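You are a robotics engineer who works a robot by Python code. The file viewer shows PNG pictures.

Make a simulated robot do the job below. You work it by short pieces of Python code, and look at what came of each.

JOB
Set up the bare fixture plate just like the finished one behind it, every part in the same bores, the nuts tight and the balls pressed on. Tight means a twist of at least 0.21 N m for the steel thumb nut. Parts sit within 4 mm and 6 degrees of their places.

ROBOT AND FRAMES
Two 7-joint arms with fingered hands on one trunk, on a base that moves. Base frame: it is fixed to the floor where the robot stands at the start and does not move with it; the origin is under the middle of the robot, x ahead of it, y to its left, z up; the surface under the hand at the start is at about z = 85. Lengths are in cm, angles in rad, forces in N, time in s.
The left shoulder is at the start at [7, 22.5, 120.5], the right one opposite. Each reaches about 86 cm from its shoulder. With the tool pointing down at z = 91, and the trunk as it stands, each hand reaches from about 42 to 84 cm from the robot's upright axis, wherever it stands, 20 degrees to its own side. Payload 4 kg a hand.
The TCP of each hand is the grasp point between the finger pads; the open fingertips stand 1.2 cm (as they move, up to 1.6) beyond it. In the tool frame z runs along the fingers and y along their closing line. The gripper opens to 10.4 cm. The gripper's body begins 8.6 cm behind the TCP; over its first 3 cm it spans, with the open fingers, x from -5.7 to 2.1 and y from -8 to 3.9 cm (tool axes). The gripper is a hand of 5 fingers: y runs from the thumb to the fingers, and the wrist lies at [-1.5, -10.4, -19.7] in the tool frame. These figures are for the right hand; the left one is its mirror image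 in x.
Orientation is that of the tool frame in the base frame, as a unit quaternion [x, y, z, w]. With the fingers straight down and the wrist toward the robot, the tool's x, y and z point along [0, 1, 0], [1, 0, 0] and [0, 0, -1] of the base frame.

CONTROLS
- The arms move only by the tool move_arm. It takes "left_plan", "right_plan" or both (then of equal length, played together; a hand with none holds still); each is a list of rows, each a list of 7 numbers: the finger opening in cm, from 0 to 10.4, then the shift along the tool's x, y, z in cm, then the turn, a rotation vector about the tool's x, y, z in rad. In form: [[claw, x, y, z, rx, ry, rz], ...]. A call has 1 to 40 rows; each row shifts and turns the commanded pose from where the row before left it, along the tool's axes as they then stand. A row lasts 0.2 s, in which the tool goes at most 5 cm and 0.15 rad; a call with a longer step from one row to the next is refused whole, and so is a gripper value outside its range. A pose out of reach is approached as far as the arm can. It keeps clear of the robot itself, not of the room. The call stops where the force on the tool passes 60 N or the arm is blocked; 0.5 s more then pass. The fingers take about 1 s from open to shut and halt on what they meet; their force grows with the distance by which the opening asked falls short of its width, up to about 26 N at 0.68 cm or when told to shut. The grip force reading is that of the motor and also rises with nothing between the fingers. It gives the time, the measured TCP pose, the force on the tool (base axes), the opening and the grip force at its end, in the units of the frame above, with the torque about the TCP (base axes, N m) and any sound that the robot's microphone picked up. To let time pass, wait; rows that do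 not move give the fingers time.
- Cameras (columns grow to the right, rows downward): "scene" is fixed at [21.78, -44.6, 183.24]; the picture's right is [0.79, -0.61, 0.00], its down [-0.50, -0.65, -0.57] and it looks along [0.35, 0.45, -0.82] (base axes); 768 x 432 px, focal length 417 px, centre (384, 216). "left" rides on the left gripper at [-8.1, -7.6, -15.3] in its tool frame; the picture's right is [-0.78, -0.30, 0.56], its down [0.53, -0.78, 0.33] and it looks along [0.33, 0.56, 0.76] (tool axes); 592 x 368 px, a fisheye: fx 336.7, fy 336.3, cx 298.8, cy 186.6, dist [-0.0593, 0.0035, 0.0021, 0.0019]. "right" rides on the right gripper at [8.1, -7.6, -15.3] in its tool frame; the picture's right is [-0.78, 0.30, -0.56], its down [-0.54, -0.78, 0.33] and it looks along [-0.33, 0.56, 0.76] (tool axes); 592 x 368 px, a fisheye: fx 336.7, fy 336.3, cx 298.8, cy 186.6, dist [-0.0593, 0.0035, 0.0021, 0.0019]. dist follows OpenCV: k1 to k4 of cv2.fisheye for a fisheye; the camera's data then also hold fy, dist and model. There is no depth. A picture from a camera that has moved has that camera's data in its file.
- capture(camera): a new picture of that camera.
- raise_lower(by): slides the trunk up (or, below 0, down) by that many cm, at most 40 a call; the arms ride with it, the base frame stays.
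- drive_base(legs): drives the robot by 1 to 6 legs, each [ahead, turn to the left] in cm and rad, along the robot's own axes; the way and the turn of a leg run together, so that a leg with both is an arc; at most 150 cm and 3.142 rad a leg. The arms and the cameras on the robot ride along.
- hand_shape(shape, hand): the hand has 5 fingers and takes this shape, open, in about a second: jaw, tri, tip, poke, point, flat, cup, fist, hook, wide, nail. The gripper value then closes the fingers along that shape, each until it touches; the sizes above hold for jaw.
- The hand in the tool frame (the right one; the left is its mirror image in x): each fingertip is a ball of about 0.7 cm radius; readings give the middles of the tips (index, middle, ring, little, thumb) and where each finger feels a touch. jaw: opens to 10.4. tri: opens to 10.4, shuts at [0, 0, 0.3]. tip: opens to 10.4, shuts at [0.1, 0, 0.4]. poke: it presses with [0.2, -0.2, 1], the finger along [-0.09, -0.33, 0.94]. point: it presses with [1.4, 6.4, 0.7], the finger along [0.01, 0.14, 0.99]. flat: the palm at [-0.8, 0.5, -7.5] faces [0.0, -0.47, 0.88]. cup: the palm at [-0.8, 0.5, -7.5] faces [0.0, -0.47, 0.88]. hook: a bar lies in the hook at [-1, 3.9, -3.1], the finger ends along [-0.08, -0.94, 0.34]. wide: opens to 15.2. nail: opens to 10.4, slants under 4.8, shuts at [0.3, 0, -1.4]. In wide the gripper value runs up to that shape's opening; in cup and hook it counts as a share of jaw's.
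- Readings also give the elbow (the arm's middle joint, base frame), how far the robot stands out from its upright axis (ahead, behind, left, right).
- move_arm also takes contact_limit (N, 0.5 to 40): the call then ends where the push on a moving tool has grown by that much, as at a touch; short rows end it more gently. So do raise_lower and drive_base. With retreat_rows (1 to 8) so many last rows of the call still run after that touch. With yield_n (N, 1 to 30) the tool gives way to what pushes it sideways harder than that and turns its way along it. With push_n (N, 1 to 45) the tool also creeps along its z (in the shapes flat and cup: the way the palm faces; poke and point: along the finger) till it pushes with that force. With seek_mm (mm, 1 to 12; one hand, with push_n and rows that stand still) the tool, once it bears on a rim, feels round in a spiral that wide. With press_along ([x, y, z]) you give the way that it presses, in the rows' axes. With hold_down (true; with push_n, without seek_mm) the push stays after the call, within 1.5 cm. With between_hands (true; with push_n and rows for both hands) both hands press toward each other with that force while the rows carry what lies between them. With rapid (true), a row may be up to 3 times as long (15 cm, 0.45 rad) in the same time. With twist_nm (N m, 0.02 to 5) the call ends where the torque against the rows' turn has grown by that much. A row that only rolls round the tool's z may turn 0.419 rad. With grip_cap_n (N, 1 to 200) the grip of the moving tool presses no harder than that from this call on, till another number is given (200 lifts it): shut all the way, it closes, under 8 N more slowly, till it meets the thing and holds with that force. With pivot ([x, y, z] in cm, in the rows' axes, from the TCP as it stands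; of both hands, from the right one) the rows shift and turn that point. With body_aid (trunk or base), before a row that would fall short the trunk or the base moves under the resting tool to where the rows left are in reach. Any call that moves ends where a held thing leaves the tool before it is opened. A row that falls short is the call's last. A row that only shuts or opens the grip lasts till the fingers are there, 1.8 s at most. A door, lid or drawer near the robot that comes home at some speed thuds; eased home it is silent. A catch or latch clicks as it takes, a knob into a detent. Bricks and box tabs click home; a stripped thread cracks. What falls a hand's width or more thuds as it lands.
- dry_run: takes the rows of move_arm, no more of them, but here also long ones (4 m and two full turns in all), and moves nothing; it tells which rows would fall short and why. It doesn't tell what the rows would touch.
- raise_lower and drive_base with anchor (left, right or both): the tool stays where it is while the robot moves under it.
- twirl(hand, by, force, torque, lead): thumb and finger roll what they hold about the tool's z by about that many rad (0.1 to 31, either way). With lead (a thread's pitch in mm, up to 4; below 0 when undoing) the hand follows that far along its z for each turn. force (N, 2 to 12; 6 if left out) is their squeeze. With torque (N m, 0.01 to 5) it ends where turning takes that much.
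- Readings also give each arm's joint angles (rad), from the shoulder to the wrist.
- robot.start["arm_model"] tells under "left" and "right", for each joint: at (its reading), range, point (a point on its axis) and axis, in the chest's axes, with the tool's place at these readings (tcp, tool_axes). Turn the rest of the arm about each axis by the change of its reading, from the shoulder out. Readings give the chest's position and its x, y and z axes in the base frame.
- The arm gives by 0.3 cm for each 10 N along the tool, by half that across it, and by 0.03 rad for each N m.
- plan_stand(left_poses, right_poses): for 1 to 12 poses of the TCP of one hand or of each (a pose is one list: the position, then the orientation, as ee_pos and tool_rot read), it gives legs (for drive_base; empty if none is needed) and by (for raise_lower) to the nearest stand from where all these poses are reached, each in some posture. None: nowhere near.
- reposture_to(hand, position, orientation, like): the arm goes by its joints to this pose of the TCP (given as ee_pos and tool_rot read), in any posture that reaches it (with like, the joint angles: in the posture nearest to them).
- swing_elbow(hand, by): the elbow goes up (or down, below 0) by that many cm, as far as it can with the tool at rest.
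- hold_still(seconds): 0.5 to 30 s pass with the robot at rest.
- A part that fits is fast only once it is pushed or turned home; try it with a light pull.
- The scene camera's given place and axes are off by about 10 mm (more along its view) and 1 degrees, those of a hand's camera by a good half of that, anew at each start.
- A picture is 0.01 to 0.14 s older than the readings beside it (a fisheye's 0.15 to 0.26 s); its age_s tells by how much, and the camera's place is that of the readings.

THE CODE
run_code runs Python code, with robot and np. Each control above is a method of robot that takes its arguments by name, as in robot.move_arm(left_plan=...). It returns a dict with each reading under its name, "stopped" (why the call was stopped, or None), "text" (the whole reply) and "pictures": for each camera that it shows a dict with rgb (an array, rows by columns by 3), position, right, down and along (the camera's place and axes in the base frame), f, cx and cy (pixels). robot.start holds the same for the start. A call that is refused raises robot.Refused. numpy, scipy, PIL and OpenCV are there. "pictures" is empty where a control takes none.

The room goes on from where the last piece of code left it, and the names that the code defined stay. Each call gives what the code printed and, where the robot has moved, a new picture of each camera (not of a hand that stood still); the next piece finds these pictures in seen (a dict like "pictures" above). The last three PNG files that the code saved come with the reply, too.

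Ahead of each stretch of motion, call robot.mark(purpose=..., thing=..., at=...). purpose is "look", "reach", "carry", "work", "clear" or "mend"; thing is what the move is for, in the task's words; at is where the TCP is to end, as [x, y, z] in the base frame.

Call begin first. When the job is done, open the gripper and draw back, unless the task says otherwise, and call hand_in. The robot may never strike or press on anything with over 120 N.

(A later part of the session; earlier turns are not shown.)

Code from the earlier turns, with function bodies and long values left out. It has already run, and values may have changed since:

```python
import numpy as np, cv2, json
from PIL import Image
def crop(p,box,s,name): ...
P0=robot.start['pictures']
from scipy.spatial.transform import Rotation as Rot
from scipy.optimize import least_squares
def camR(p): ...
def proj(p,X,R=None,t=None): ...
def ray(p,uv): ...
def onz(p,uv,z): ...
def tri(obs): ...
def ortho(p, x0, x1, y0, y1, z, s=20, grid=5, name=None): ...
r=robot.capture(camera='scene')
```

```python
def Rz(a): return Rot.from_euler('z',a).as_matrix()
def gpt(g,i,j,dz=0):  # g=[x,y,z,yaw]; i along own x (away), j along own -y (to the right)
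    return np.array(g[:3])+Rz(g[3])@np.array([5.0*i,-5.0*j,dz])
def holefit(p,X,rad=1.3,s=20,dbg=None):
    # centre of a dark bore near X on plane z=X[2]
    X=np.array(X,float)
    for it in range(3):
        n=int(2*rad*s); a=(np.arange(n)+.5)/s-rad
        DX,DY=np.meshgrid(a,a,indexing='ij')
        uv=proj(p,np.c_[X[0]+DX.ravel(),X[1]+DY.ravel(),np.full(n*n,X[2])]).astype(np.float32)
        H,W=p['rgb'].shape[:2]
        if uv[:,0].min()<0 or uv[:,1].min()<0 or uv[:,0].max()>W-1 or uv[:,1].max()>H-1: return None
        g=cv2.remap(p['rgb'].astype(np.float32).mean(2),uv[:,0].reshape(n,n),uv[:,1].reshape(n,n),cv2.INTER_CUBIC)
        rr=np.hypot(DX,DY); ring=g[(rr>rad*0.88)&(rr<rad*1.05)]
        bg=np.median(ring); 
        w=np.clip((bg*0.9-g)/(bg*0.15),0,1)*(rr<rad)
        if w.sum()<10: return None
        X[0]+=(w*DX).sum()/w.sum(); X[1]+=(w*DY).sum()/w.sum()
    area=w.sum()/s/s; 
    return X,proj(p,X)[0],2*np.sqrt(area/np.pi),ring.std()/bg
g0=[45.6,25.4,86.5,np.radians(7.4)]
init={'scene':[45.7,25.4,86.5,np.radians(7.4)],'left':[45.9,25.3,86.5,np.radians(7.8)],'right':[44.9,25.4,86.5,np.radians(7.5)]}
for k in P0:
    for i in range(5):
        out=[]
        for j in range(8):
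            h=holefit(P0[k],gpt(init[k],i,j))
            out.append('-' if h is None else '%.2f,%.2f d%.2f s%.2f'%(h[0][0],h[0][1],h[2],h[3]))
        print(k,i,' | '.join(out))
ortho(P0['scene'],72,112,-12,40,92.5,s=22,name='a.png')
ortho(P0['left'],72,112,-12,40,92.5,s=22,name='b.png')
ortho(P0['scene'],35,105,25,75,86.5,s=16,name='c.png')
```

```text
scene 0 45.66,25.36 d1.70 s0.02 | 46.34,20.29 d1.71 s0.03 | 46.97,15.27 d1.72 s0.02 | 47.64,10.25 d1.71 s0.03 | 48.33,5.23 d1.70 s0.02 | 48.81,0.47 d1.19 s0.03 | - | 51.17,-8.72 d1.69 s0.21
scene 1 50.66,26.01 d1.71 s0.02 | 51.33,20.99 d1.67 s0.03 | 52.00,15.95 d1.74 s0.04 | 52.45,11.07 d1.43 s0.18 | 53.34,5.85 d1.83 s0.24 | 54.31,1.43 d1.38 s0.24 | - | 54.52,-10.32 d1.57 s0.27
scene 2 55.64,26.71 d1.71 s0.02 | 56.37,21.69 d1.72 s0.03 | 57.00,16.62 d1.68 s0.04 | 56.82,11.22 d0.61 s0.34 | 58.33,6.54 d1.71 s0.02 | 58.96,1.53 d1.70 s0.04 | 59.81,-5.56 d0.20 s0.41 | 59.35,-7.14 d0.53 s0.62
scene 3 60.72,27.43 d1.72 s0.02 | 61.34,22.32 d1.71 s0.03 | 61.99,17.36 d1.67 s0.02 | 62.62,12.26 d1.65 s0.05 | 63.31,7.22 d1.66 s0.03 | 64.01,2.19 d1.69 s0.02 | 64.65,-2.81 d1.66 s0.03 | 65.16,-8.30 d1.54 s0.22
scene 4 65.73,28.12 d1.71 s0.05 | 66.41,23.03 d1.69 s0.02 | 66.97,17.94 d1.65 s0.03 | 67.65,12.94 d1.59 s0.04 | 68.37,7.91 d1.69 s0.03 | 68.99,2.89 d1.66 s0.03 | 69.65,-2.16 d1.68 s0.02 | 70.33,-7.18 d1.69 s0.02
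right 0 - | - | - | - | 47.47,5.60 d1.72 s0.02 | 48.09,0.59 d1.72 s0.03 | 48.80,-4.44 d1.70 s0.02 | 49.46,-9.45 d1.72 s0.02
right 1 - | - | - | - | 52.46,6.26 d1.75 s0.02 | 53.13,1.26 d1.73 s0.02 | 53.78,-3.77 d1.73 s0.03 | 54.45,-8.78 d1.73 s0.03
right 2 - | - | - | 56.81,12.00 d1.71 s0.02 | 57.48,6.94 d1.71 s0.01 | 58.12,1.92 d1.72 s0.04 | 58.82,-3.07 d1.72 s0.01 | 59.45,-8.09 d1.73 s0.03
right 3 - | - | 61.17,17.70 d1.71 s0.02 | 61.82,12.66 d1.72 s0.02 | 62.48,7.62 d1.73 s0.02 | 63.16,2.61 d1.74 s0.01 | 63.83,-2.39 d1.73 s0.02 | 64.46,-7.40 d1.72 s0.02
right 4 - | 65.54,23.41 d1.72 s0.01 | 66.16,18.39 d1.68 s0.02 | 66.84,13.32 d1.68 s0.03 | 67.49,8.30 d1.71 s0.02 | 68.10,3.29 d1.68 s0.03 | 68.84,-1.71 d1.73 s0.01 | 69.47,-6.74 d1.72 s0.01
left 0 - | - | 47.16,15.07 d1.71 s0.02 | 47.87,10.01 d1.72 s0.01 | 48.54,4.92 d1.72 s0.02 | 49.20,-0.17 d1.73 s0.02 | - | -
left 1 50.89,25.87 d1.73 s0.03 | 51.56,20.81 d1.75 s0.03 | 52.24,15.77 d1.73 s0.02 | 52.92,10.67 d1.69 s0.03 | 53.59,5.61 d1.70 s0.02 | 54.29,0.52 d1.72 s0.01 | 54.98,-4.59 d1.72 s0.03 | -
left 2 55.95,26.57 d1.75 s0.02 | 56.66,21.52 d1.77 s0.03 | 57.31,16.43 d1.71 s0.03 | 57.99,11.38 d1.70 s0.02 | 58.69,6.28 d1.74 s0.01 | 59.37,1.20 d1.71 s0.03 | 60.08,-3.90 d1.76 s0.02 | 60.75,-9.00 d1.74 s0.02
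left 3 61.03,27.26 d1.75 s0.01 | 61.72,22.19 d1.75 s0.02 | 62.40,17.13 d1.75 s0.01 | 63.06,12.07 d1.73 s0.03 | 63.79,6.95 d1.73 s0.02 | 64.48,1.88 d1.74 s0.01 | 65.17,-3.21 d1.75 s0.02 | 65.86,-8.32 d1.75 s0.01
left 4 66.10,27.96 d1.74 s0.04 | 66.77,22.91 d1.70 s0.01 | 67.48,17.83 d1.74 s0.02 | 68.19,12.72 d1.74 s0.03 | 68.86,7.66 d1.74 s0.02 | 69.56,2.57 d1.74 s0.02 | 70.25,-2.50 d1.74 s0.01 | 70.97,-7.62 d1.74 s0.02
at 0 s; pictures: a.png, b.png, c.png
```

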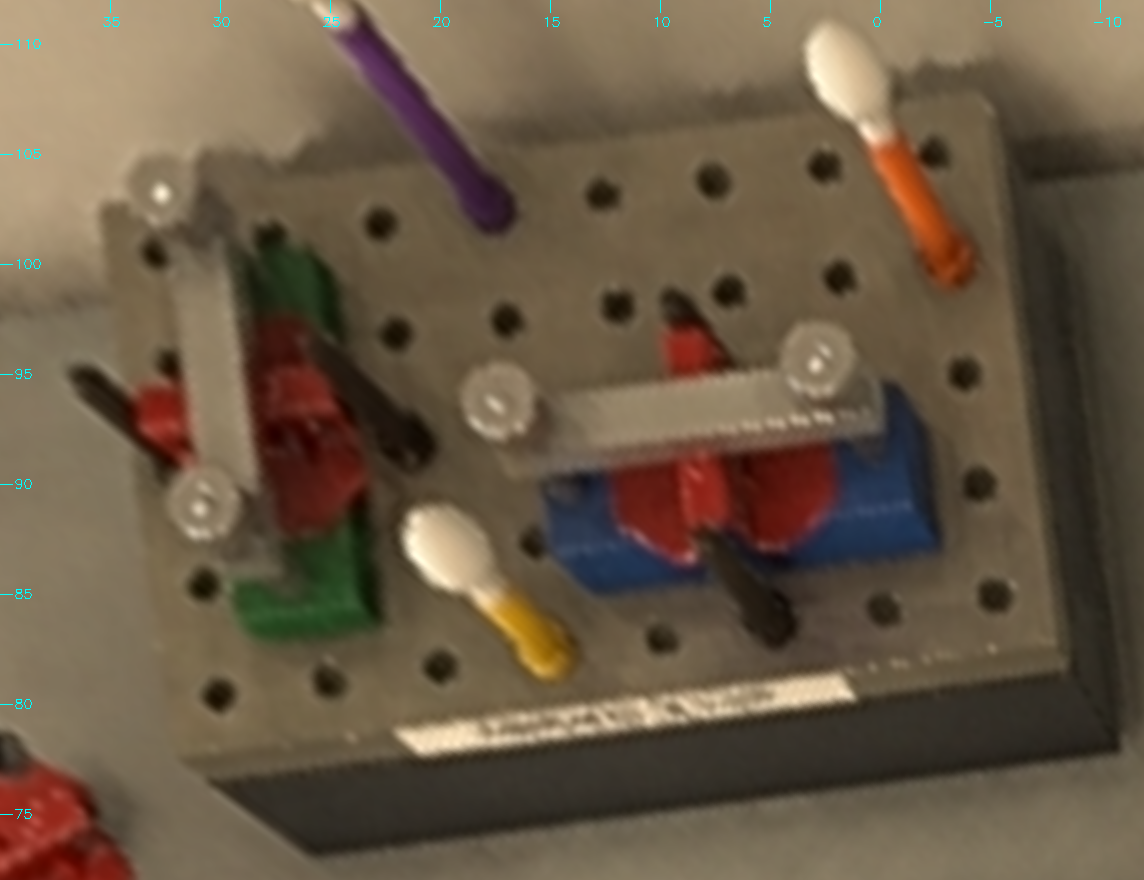

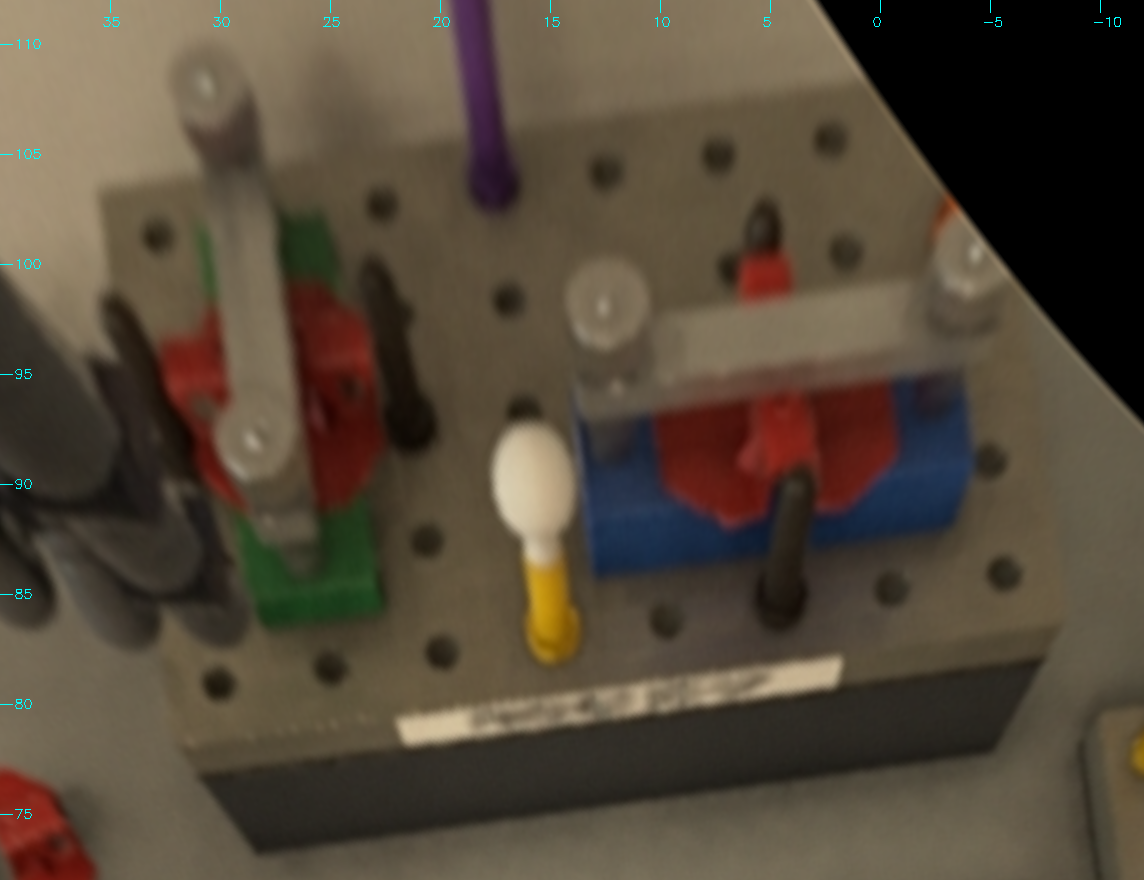

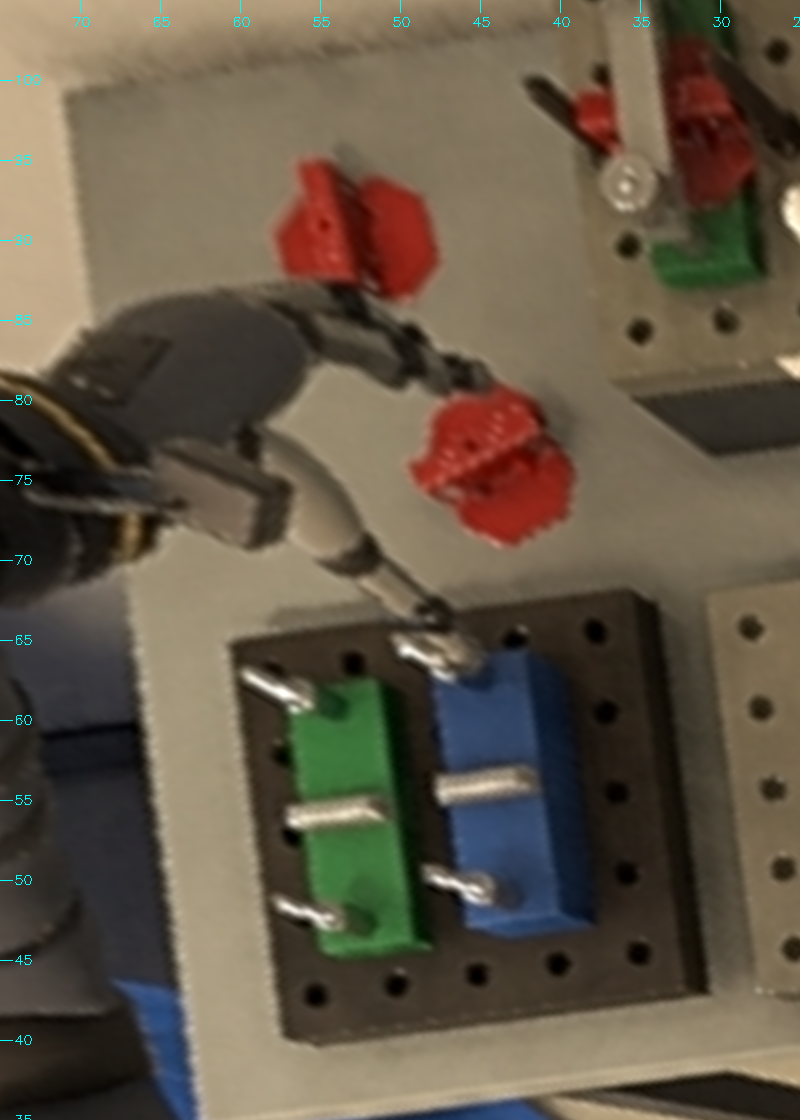

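```python
# views: list of dict(cam,p,ee,q); obs: (view index, grid name, i, j, uv)
VIEWS=[]; OBS=[]
def addview(cam,p,st=None):
    v=dict(cam=cam,p=p); VIEWS.append(v); return len(VIEWS)-1
for k in P0: addview(k,P0[k])
VI={k:n for n,k in enumerate(P0)}
G={'bare':np.array([45.6,25.4,87.0,np.radians(7.6)]),'model':np.array([80.4,30.1,92.7,np.radians(7.6)]),
   'rackL':np.array([45.4,35.0,87.0,np.radians(7.6)]),'rackR':np.array([70.6,-16.5,87.0,np.radians(7.6)])}
def collect(vi,gname,ginit,cells,tol=0.6,pp=None,smax=0.045):
    p=VIEWS[vi]['p'] if pp is None else pp; n=0
    for i,j in cells:
        X=gpt(ginit,i,j); h=holefit(p,X)
        if h is None: continue
        if 1.5<h[2]<1.85 and h[3]<smax and np.linalg.norm(h[0]-X)<tol:
            OBS.append((vi,gname,i,j,h[1])); n+=1
    return n
allc=[(i,j) for i in range(5) for j in range(8)]
for k in P0: print(k,collect(VI[k],'bare',init[k],allc))
mc=[(0,0),(0,1),(0,2),(0,4),(0,6),(0,7),(1,0),(1,2),(1,7),(2,7),(3,3),(3,4),(3,6),(4,2),(4,4),(4,5),(4,6),(3,2),(4,0)]
print(collect(VI['scene'],'model',[80.4,30.1,92.5,np.radians(7.5)],mc,smax=0.08))
print(collect(VI['left'],'model',[80.9,30.1,92.5,np.radians(8.0)],mc,tol=.8,smax=0.08))
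print(collect(VI['scene'],'rackL',[45.4,35.0,86.5,np.radians(7.5)],[(0,0),(0,-1),(0,-2),(0,-3),(0,-4),(1,0),(2,0),(3,0),(4,0)],smax=0.12))
rc=[(0,2),(1,1),(1,2),(1,3),(1,4),(2,1),(2,3),(1,0)]
print(collect(VI['scene'],'rackR',[71.2,-16.7,86.5,np.radians(7.5)],rc,smax=0.08))
print(collect(VI['right'],'rackR',[70.3,-16.2,86.5,np.radians(7.5)],rc,smax=0.08))
print(collect(VI['left'],'rackR',[71.9,-17.3,86.5,np.radians(7.8)],rc,tol=.8,smax=0.08))
CAL={k:np.zeros(6) for k in ('scene','left','right')}
def fixp(p,cam,c=None):
    c=CAL[cam] if c is None else c
    R=camR(p); R2=R@Rot.from_rotvec(c[3:]).as_matrix()
    q=dict(p); q['position']=np.array(p['position'])+R@c[:3]; q['right'],q['down'],q['along']=R2.T
    return q
def bundle(verbose=True,extra=None):
    gn=list(G); cn=list(CAL)
    hv=[n for n,v in enumerate(VIEWS) if v['cam']!='scene']
    x0=np.r_[np.concatenate([CAL[c] for c in cn]),np.concatenate([G[g] for g in gn]),np.zeros(6*len(hv))]
    byv={}
    for o in OBS: byv.setdefault(o[0],[]).append(o)
    def un(x):
        C={c:x[6*n:6*n+6] for n,c in enumerate(cn)}; g={c:x[18+4*n:22+4*n] for n,c in enumerate(gn)}
        o=18+4*len(gn); D={v:x[o+6*n:o+6*n+6] for n,v in enumerate(hv)}
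        return C,g,D
    def res(x,rep=False):
        C,g,D=un(x); r=[]
        for vi,os in byv.items():
            v=VIEWS[vi]; q=fixp(v['p'],v['cam'],C[v['cam']]+D.get(vi,0))
            X=np.array([gpt(g[o[1]],o[2],o[3]) for o in os]); e=proj(q,X)-np.array([o[4] for o in os])
            if rep: print('view',vi,v['cam'],len(os),'rms px %.2f'%np.sqrt((e**2).mean()), D.get(vi,''))
            r.append(e.ravel()/0.25)
        r.append(C['scene']/np.array([.7,.7,1.2,.012,.012,.012]))
        for c in ('left','right'): r.append(C[c]/np.array([.4,.4,.7,.007,.007,.007]))
        for v in hv: r.append(D[v]/np.array([.04,.04,.04,.001,.001,.001]))
        r.append([(g['bare'][2]-g['rackR'][2])/0.5,(g['bare'][2]-g['rackL'][2])/0.3,(g['bare'][3]-g['rackL'][3])/0.02])
        if extra: r.append(extra(C,g))
        return np.concatenate(r)
    s=least_squares(res,x0,loss='soft_l1',x_scale='jac')
    C,g,D=un(s.x)
    for c in cn: CAL[c]=C[c].copy()
    for c in gn: G[c]=g[c].copy()
    for v in hv: VIEWS[v]['d']=D[v].copy()
    if verbose:
        res(s.x,True); sd=np.sqrt(np.diag(np.linalg.pinv(s.jac.T@s.jac)))
        for n,c in enumerate(cn): print(c,CAL[c],sd[6*n:6*n+6])
        for n,c in enumerate(gn): print(c,G[c][:3],np.degrees(G[c][3]).round(2),sd[18+4*n:22+4*n])
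bundle()
```

```text
scene 26
right 26
left 20
11
5
6
8
6
5
view 0 scene 51 rms px 0.08 
view 1 right 32 rms px 0.09 [ 0.003 -0.003  0.    -0.     0.    -0.   ]
view 2 left 30 rms px 0.08 [ 0.003  0.003 -0.    -0.    -0.     0.   ]
scene [-0.409 -0.495  0.558 -0.005  0.001 -0.002] [0.494 0.536 0.47  0.002 0.003 0.004]
left [ 0.607  0.383 -0.086 -0.003 -0.002  0.004] [0.51  0.437 0.469 0.003 0.003 0.004]
right [ 0.375 -0.466  0.105 -0.002  0.005 -0.002] [0.436 0.506 0.47  0.004 0.003 0.004]
bare [45.279 24.798 87.158] 7.61 [0.49  0.477 0.479 0.005]
model [79.572 29.453 93.023] 7.64 [0.5   0.517 0.498 0.005]
rackL [45.061 34.483 87.032] 7.51 [0.518 0.529 0.546 0.006]
rackR [ 70.501 -16.729  87.184] 7.57 [0.458 0.503 0.485 0.006]
at 0 s; pictures: none, as the robot has not moved
```

```python
def F(vi): 
    v=VIEWS[vi]; return fixp(v['p'],v['cam'],CAL[v['cam']]+v.get('d',0))
def zoom(p,box,s,name=None,pts=None,gam=1.0,step=10):
    x0,y0,x1,y1=[int(b) for b in box]
    M=np.array([[s,0,-(x0-.5)*s-.5],[0,s,-(y0-.5)*s-.5]],float)
    im=cv2.warpAffine(p['rgb'],M,(int((x1-x0)*s),int((y1-y0)*s)),flags=cv2.INTER_CUBIC)
    if gam!=1: im=(255*(im/255.)**gam).astype(np.uint8)
    f=lambda u,v:(int(round((u-x0+.5)*s-.5)),int(round((v-y0+.5)*s-.5)))
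    for u in range(-(-x0//step)*step,x1,step):
        c=f(u,0)[0]; cv2.line(im,(c,0),(c,8),(0,255,255),1); cv2.putText(im,str(u),(c-12,20),0,0.4,(0,255,255),1)
    for v in range(-(-y0//step)*step,y1,step):
        c=f(0,v)[1]; cv2.line(im,(0,c),(8,c),(0,255,255),1); cv2.putText(im,str(v),(10,c+4),0,0.4,(0,255,255),1)
    if pts is not None:
        for u,v in proj(p,pts): cv2.circle(im,f(u,v),1,(0,255,0),-1)
    if name: Image.fromarray(im).save(name)
    return im
def avgcap(cam,n=8):
    ps=[robot.capture(camera=cam)['pictures'][cam] for _ in range(n)]
    q=dict(ps[0]); q['rgb']=np.mean([p['rgb'] for p in ps],0).round().astype(np.uint8); return q
S,Rr,L=F(0),F(1),F(2)
zoom(S,(335,80,395,145),16,'a.png',gam=.7)
zoom(S,(390,85,500,190),11,'b.png',gam=.7)
zoom(S,(245,110,335,190),13,'c.png',gam=.7)
```

```text
at 0 s; pictures: a.png, b.png, c.png
```

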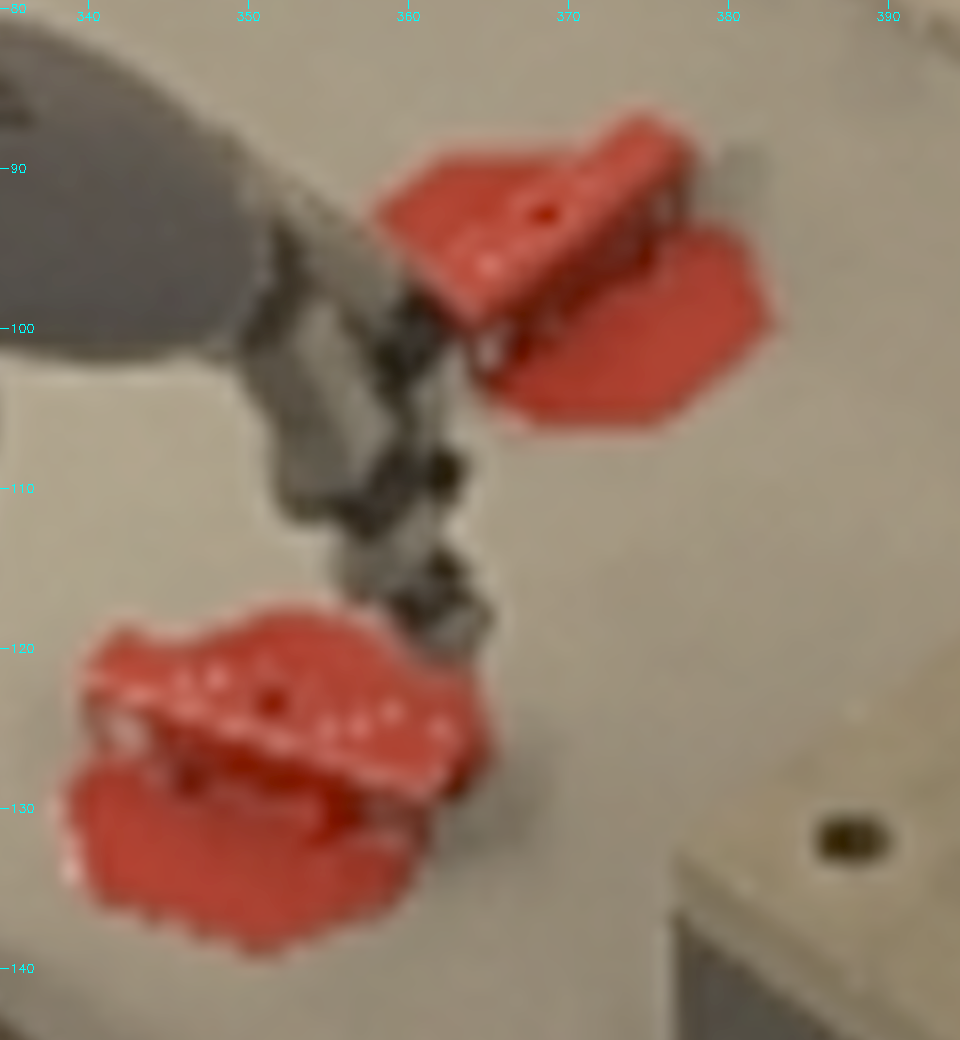

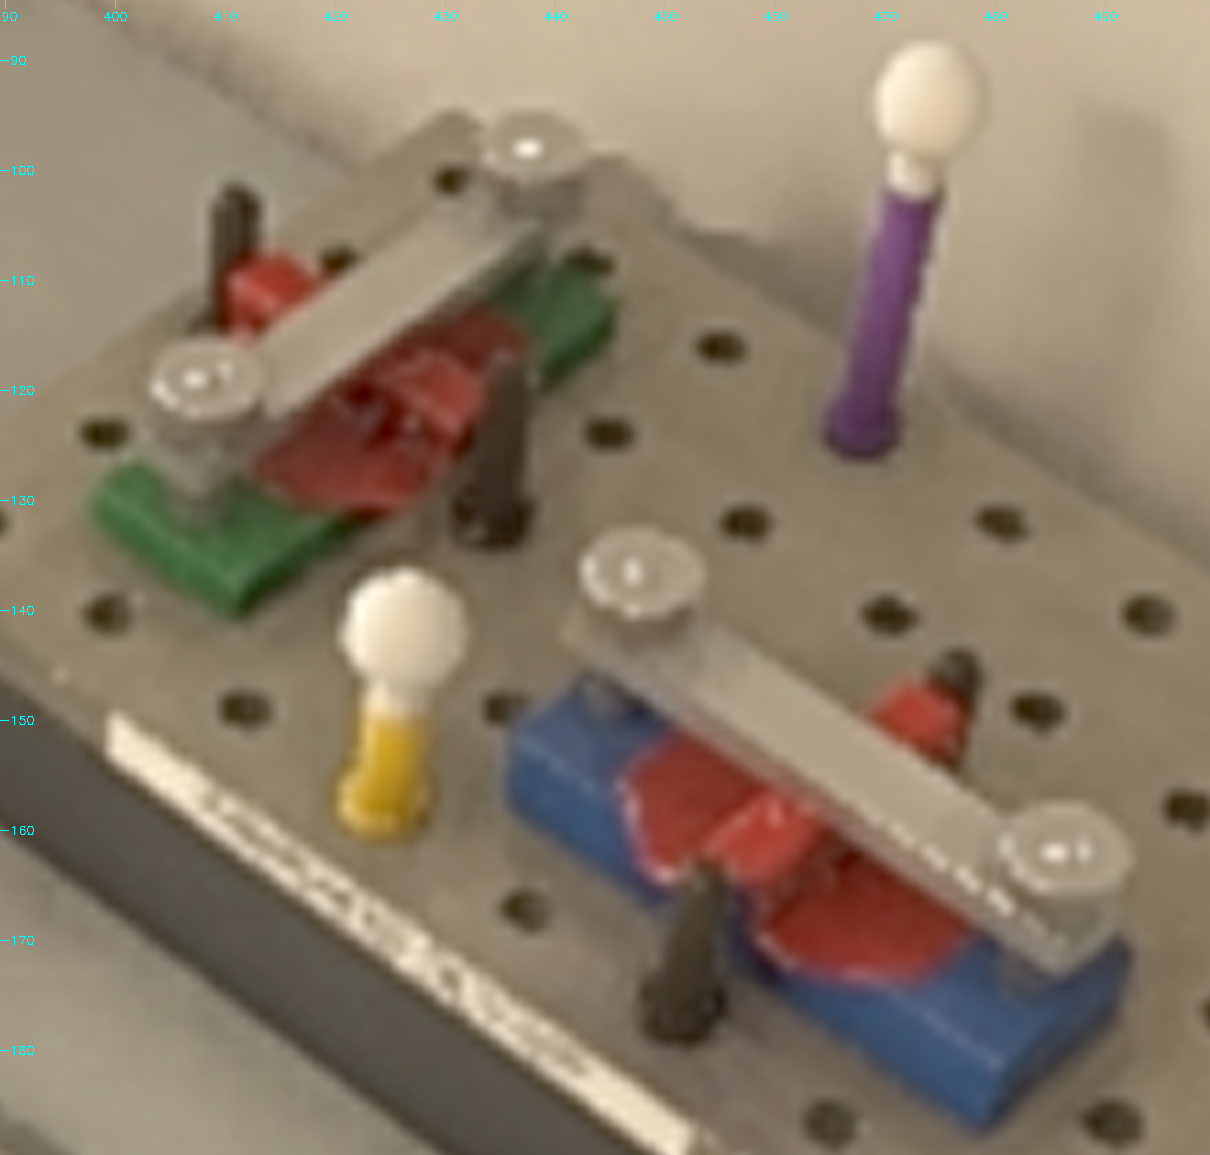

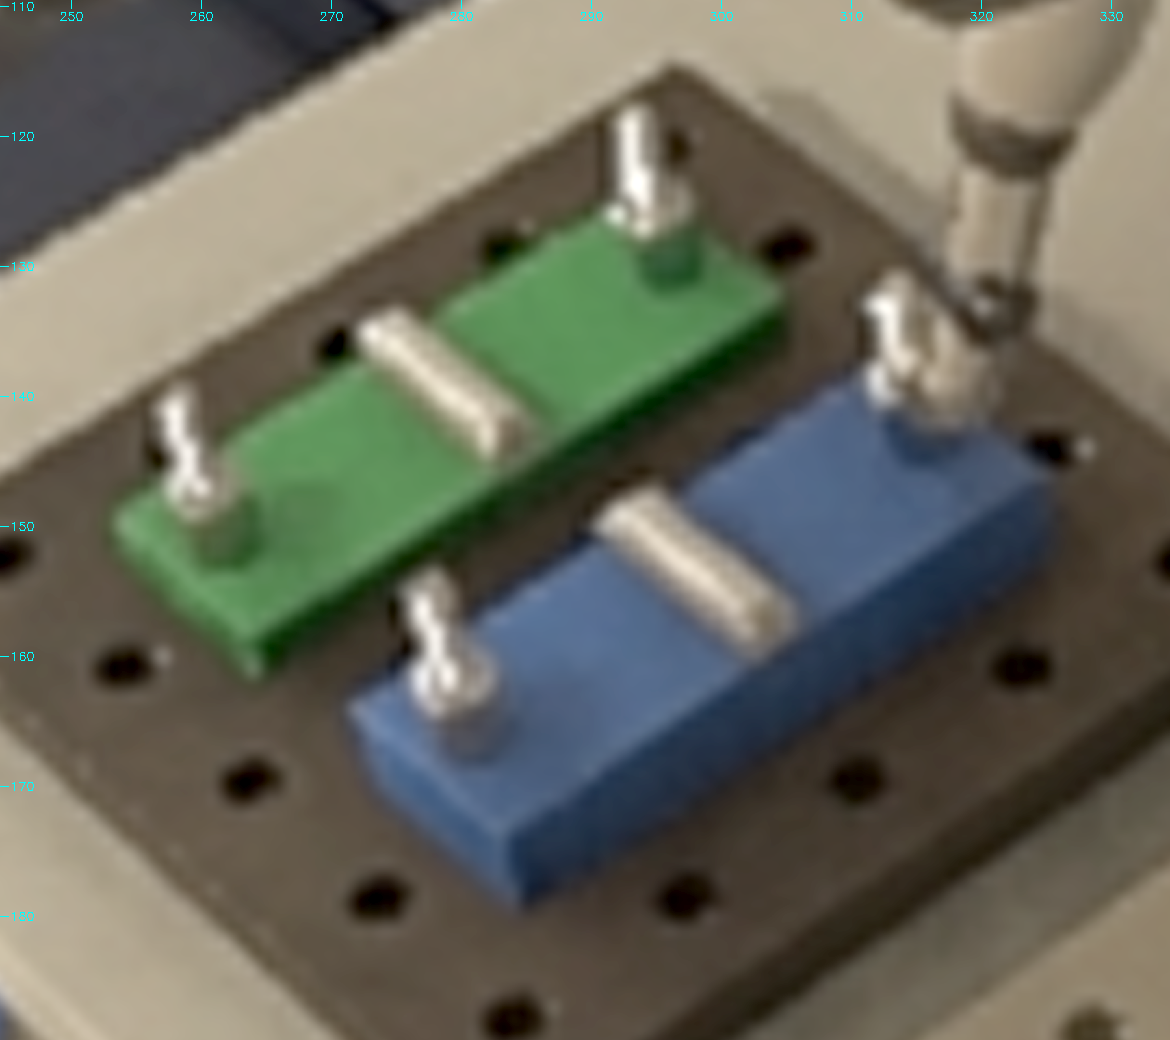

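```python
zoom(S,(470,220,590,330),10,'a.png',gam=.7)
zoom(S,(420,285,555,415),9,'b.png',gam=.7)
zoom(Rr,(170,65,340,200),8,'c.png',gam=.7)
```

```text
at 0 s; pictures: a.png, b.png, c.png
```

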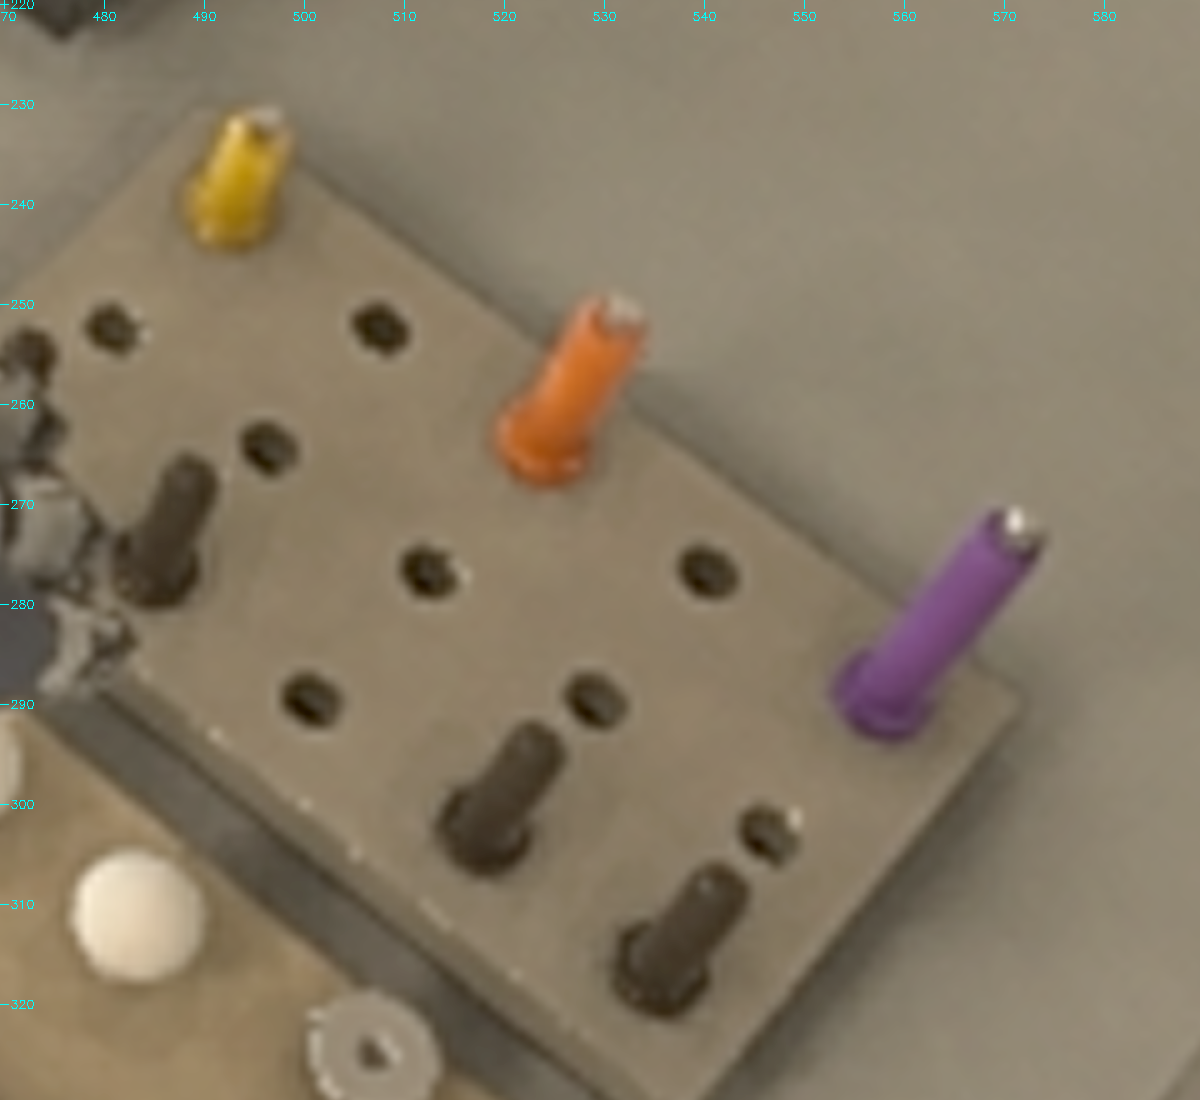

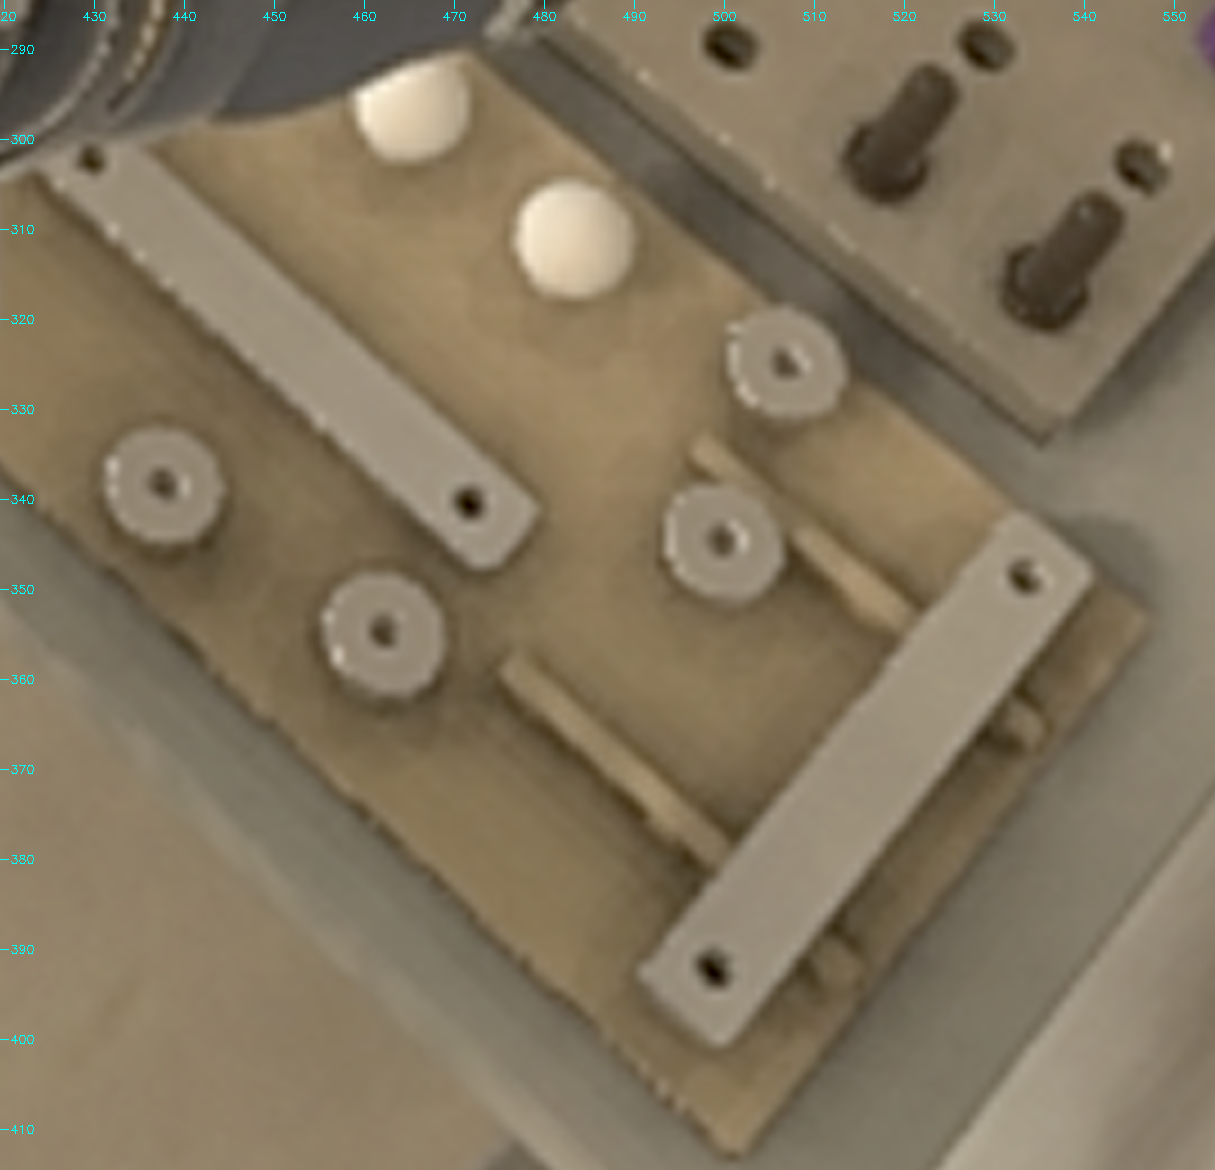

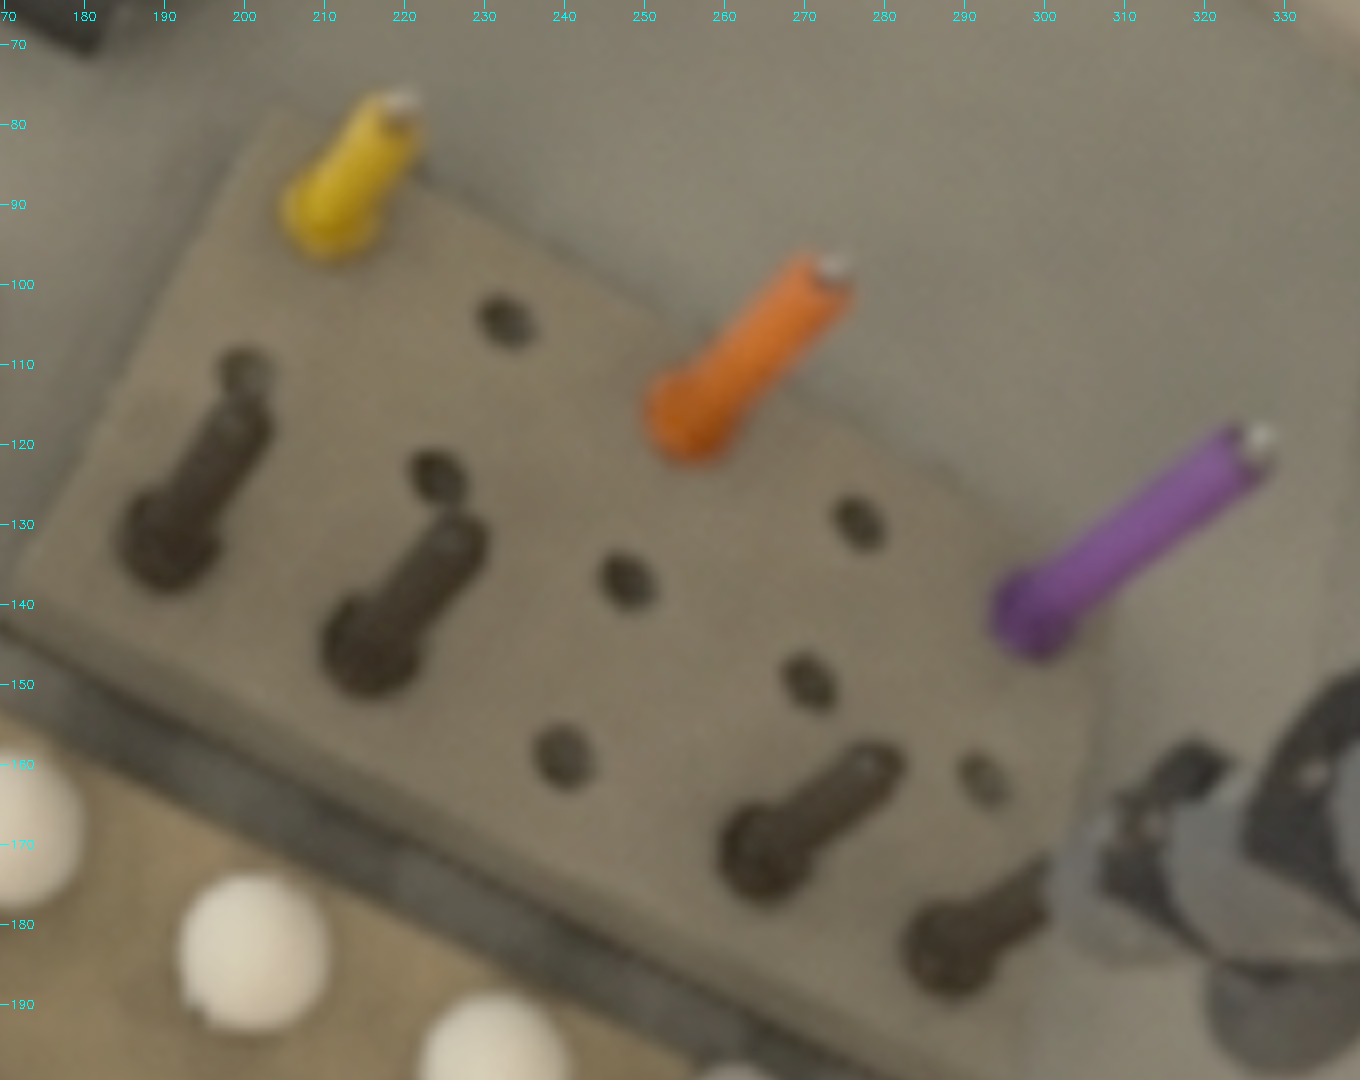

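```python
zoom(Rr,(115,145,315,320),6.5,'a.png',gam=.7)
zoom(L,(225,0,445,170),6.5,'b.png',gam=.7)
zoom(L,(480,0,592,140),8,'c.png',gam=.7)
```

```text
at 0 s; pictures: a.png, b.png, c.png
```

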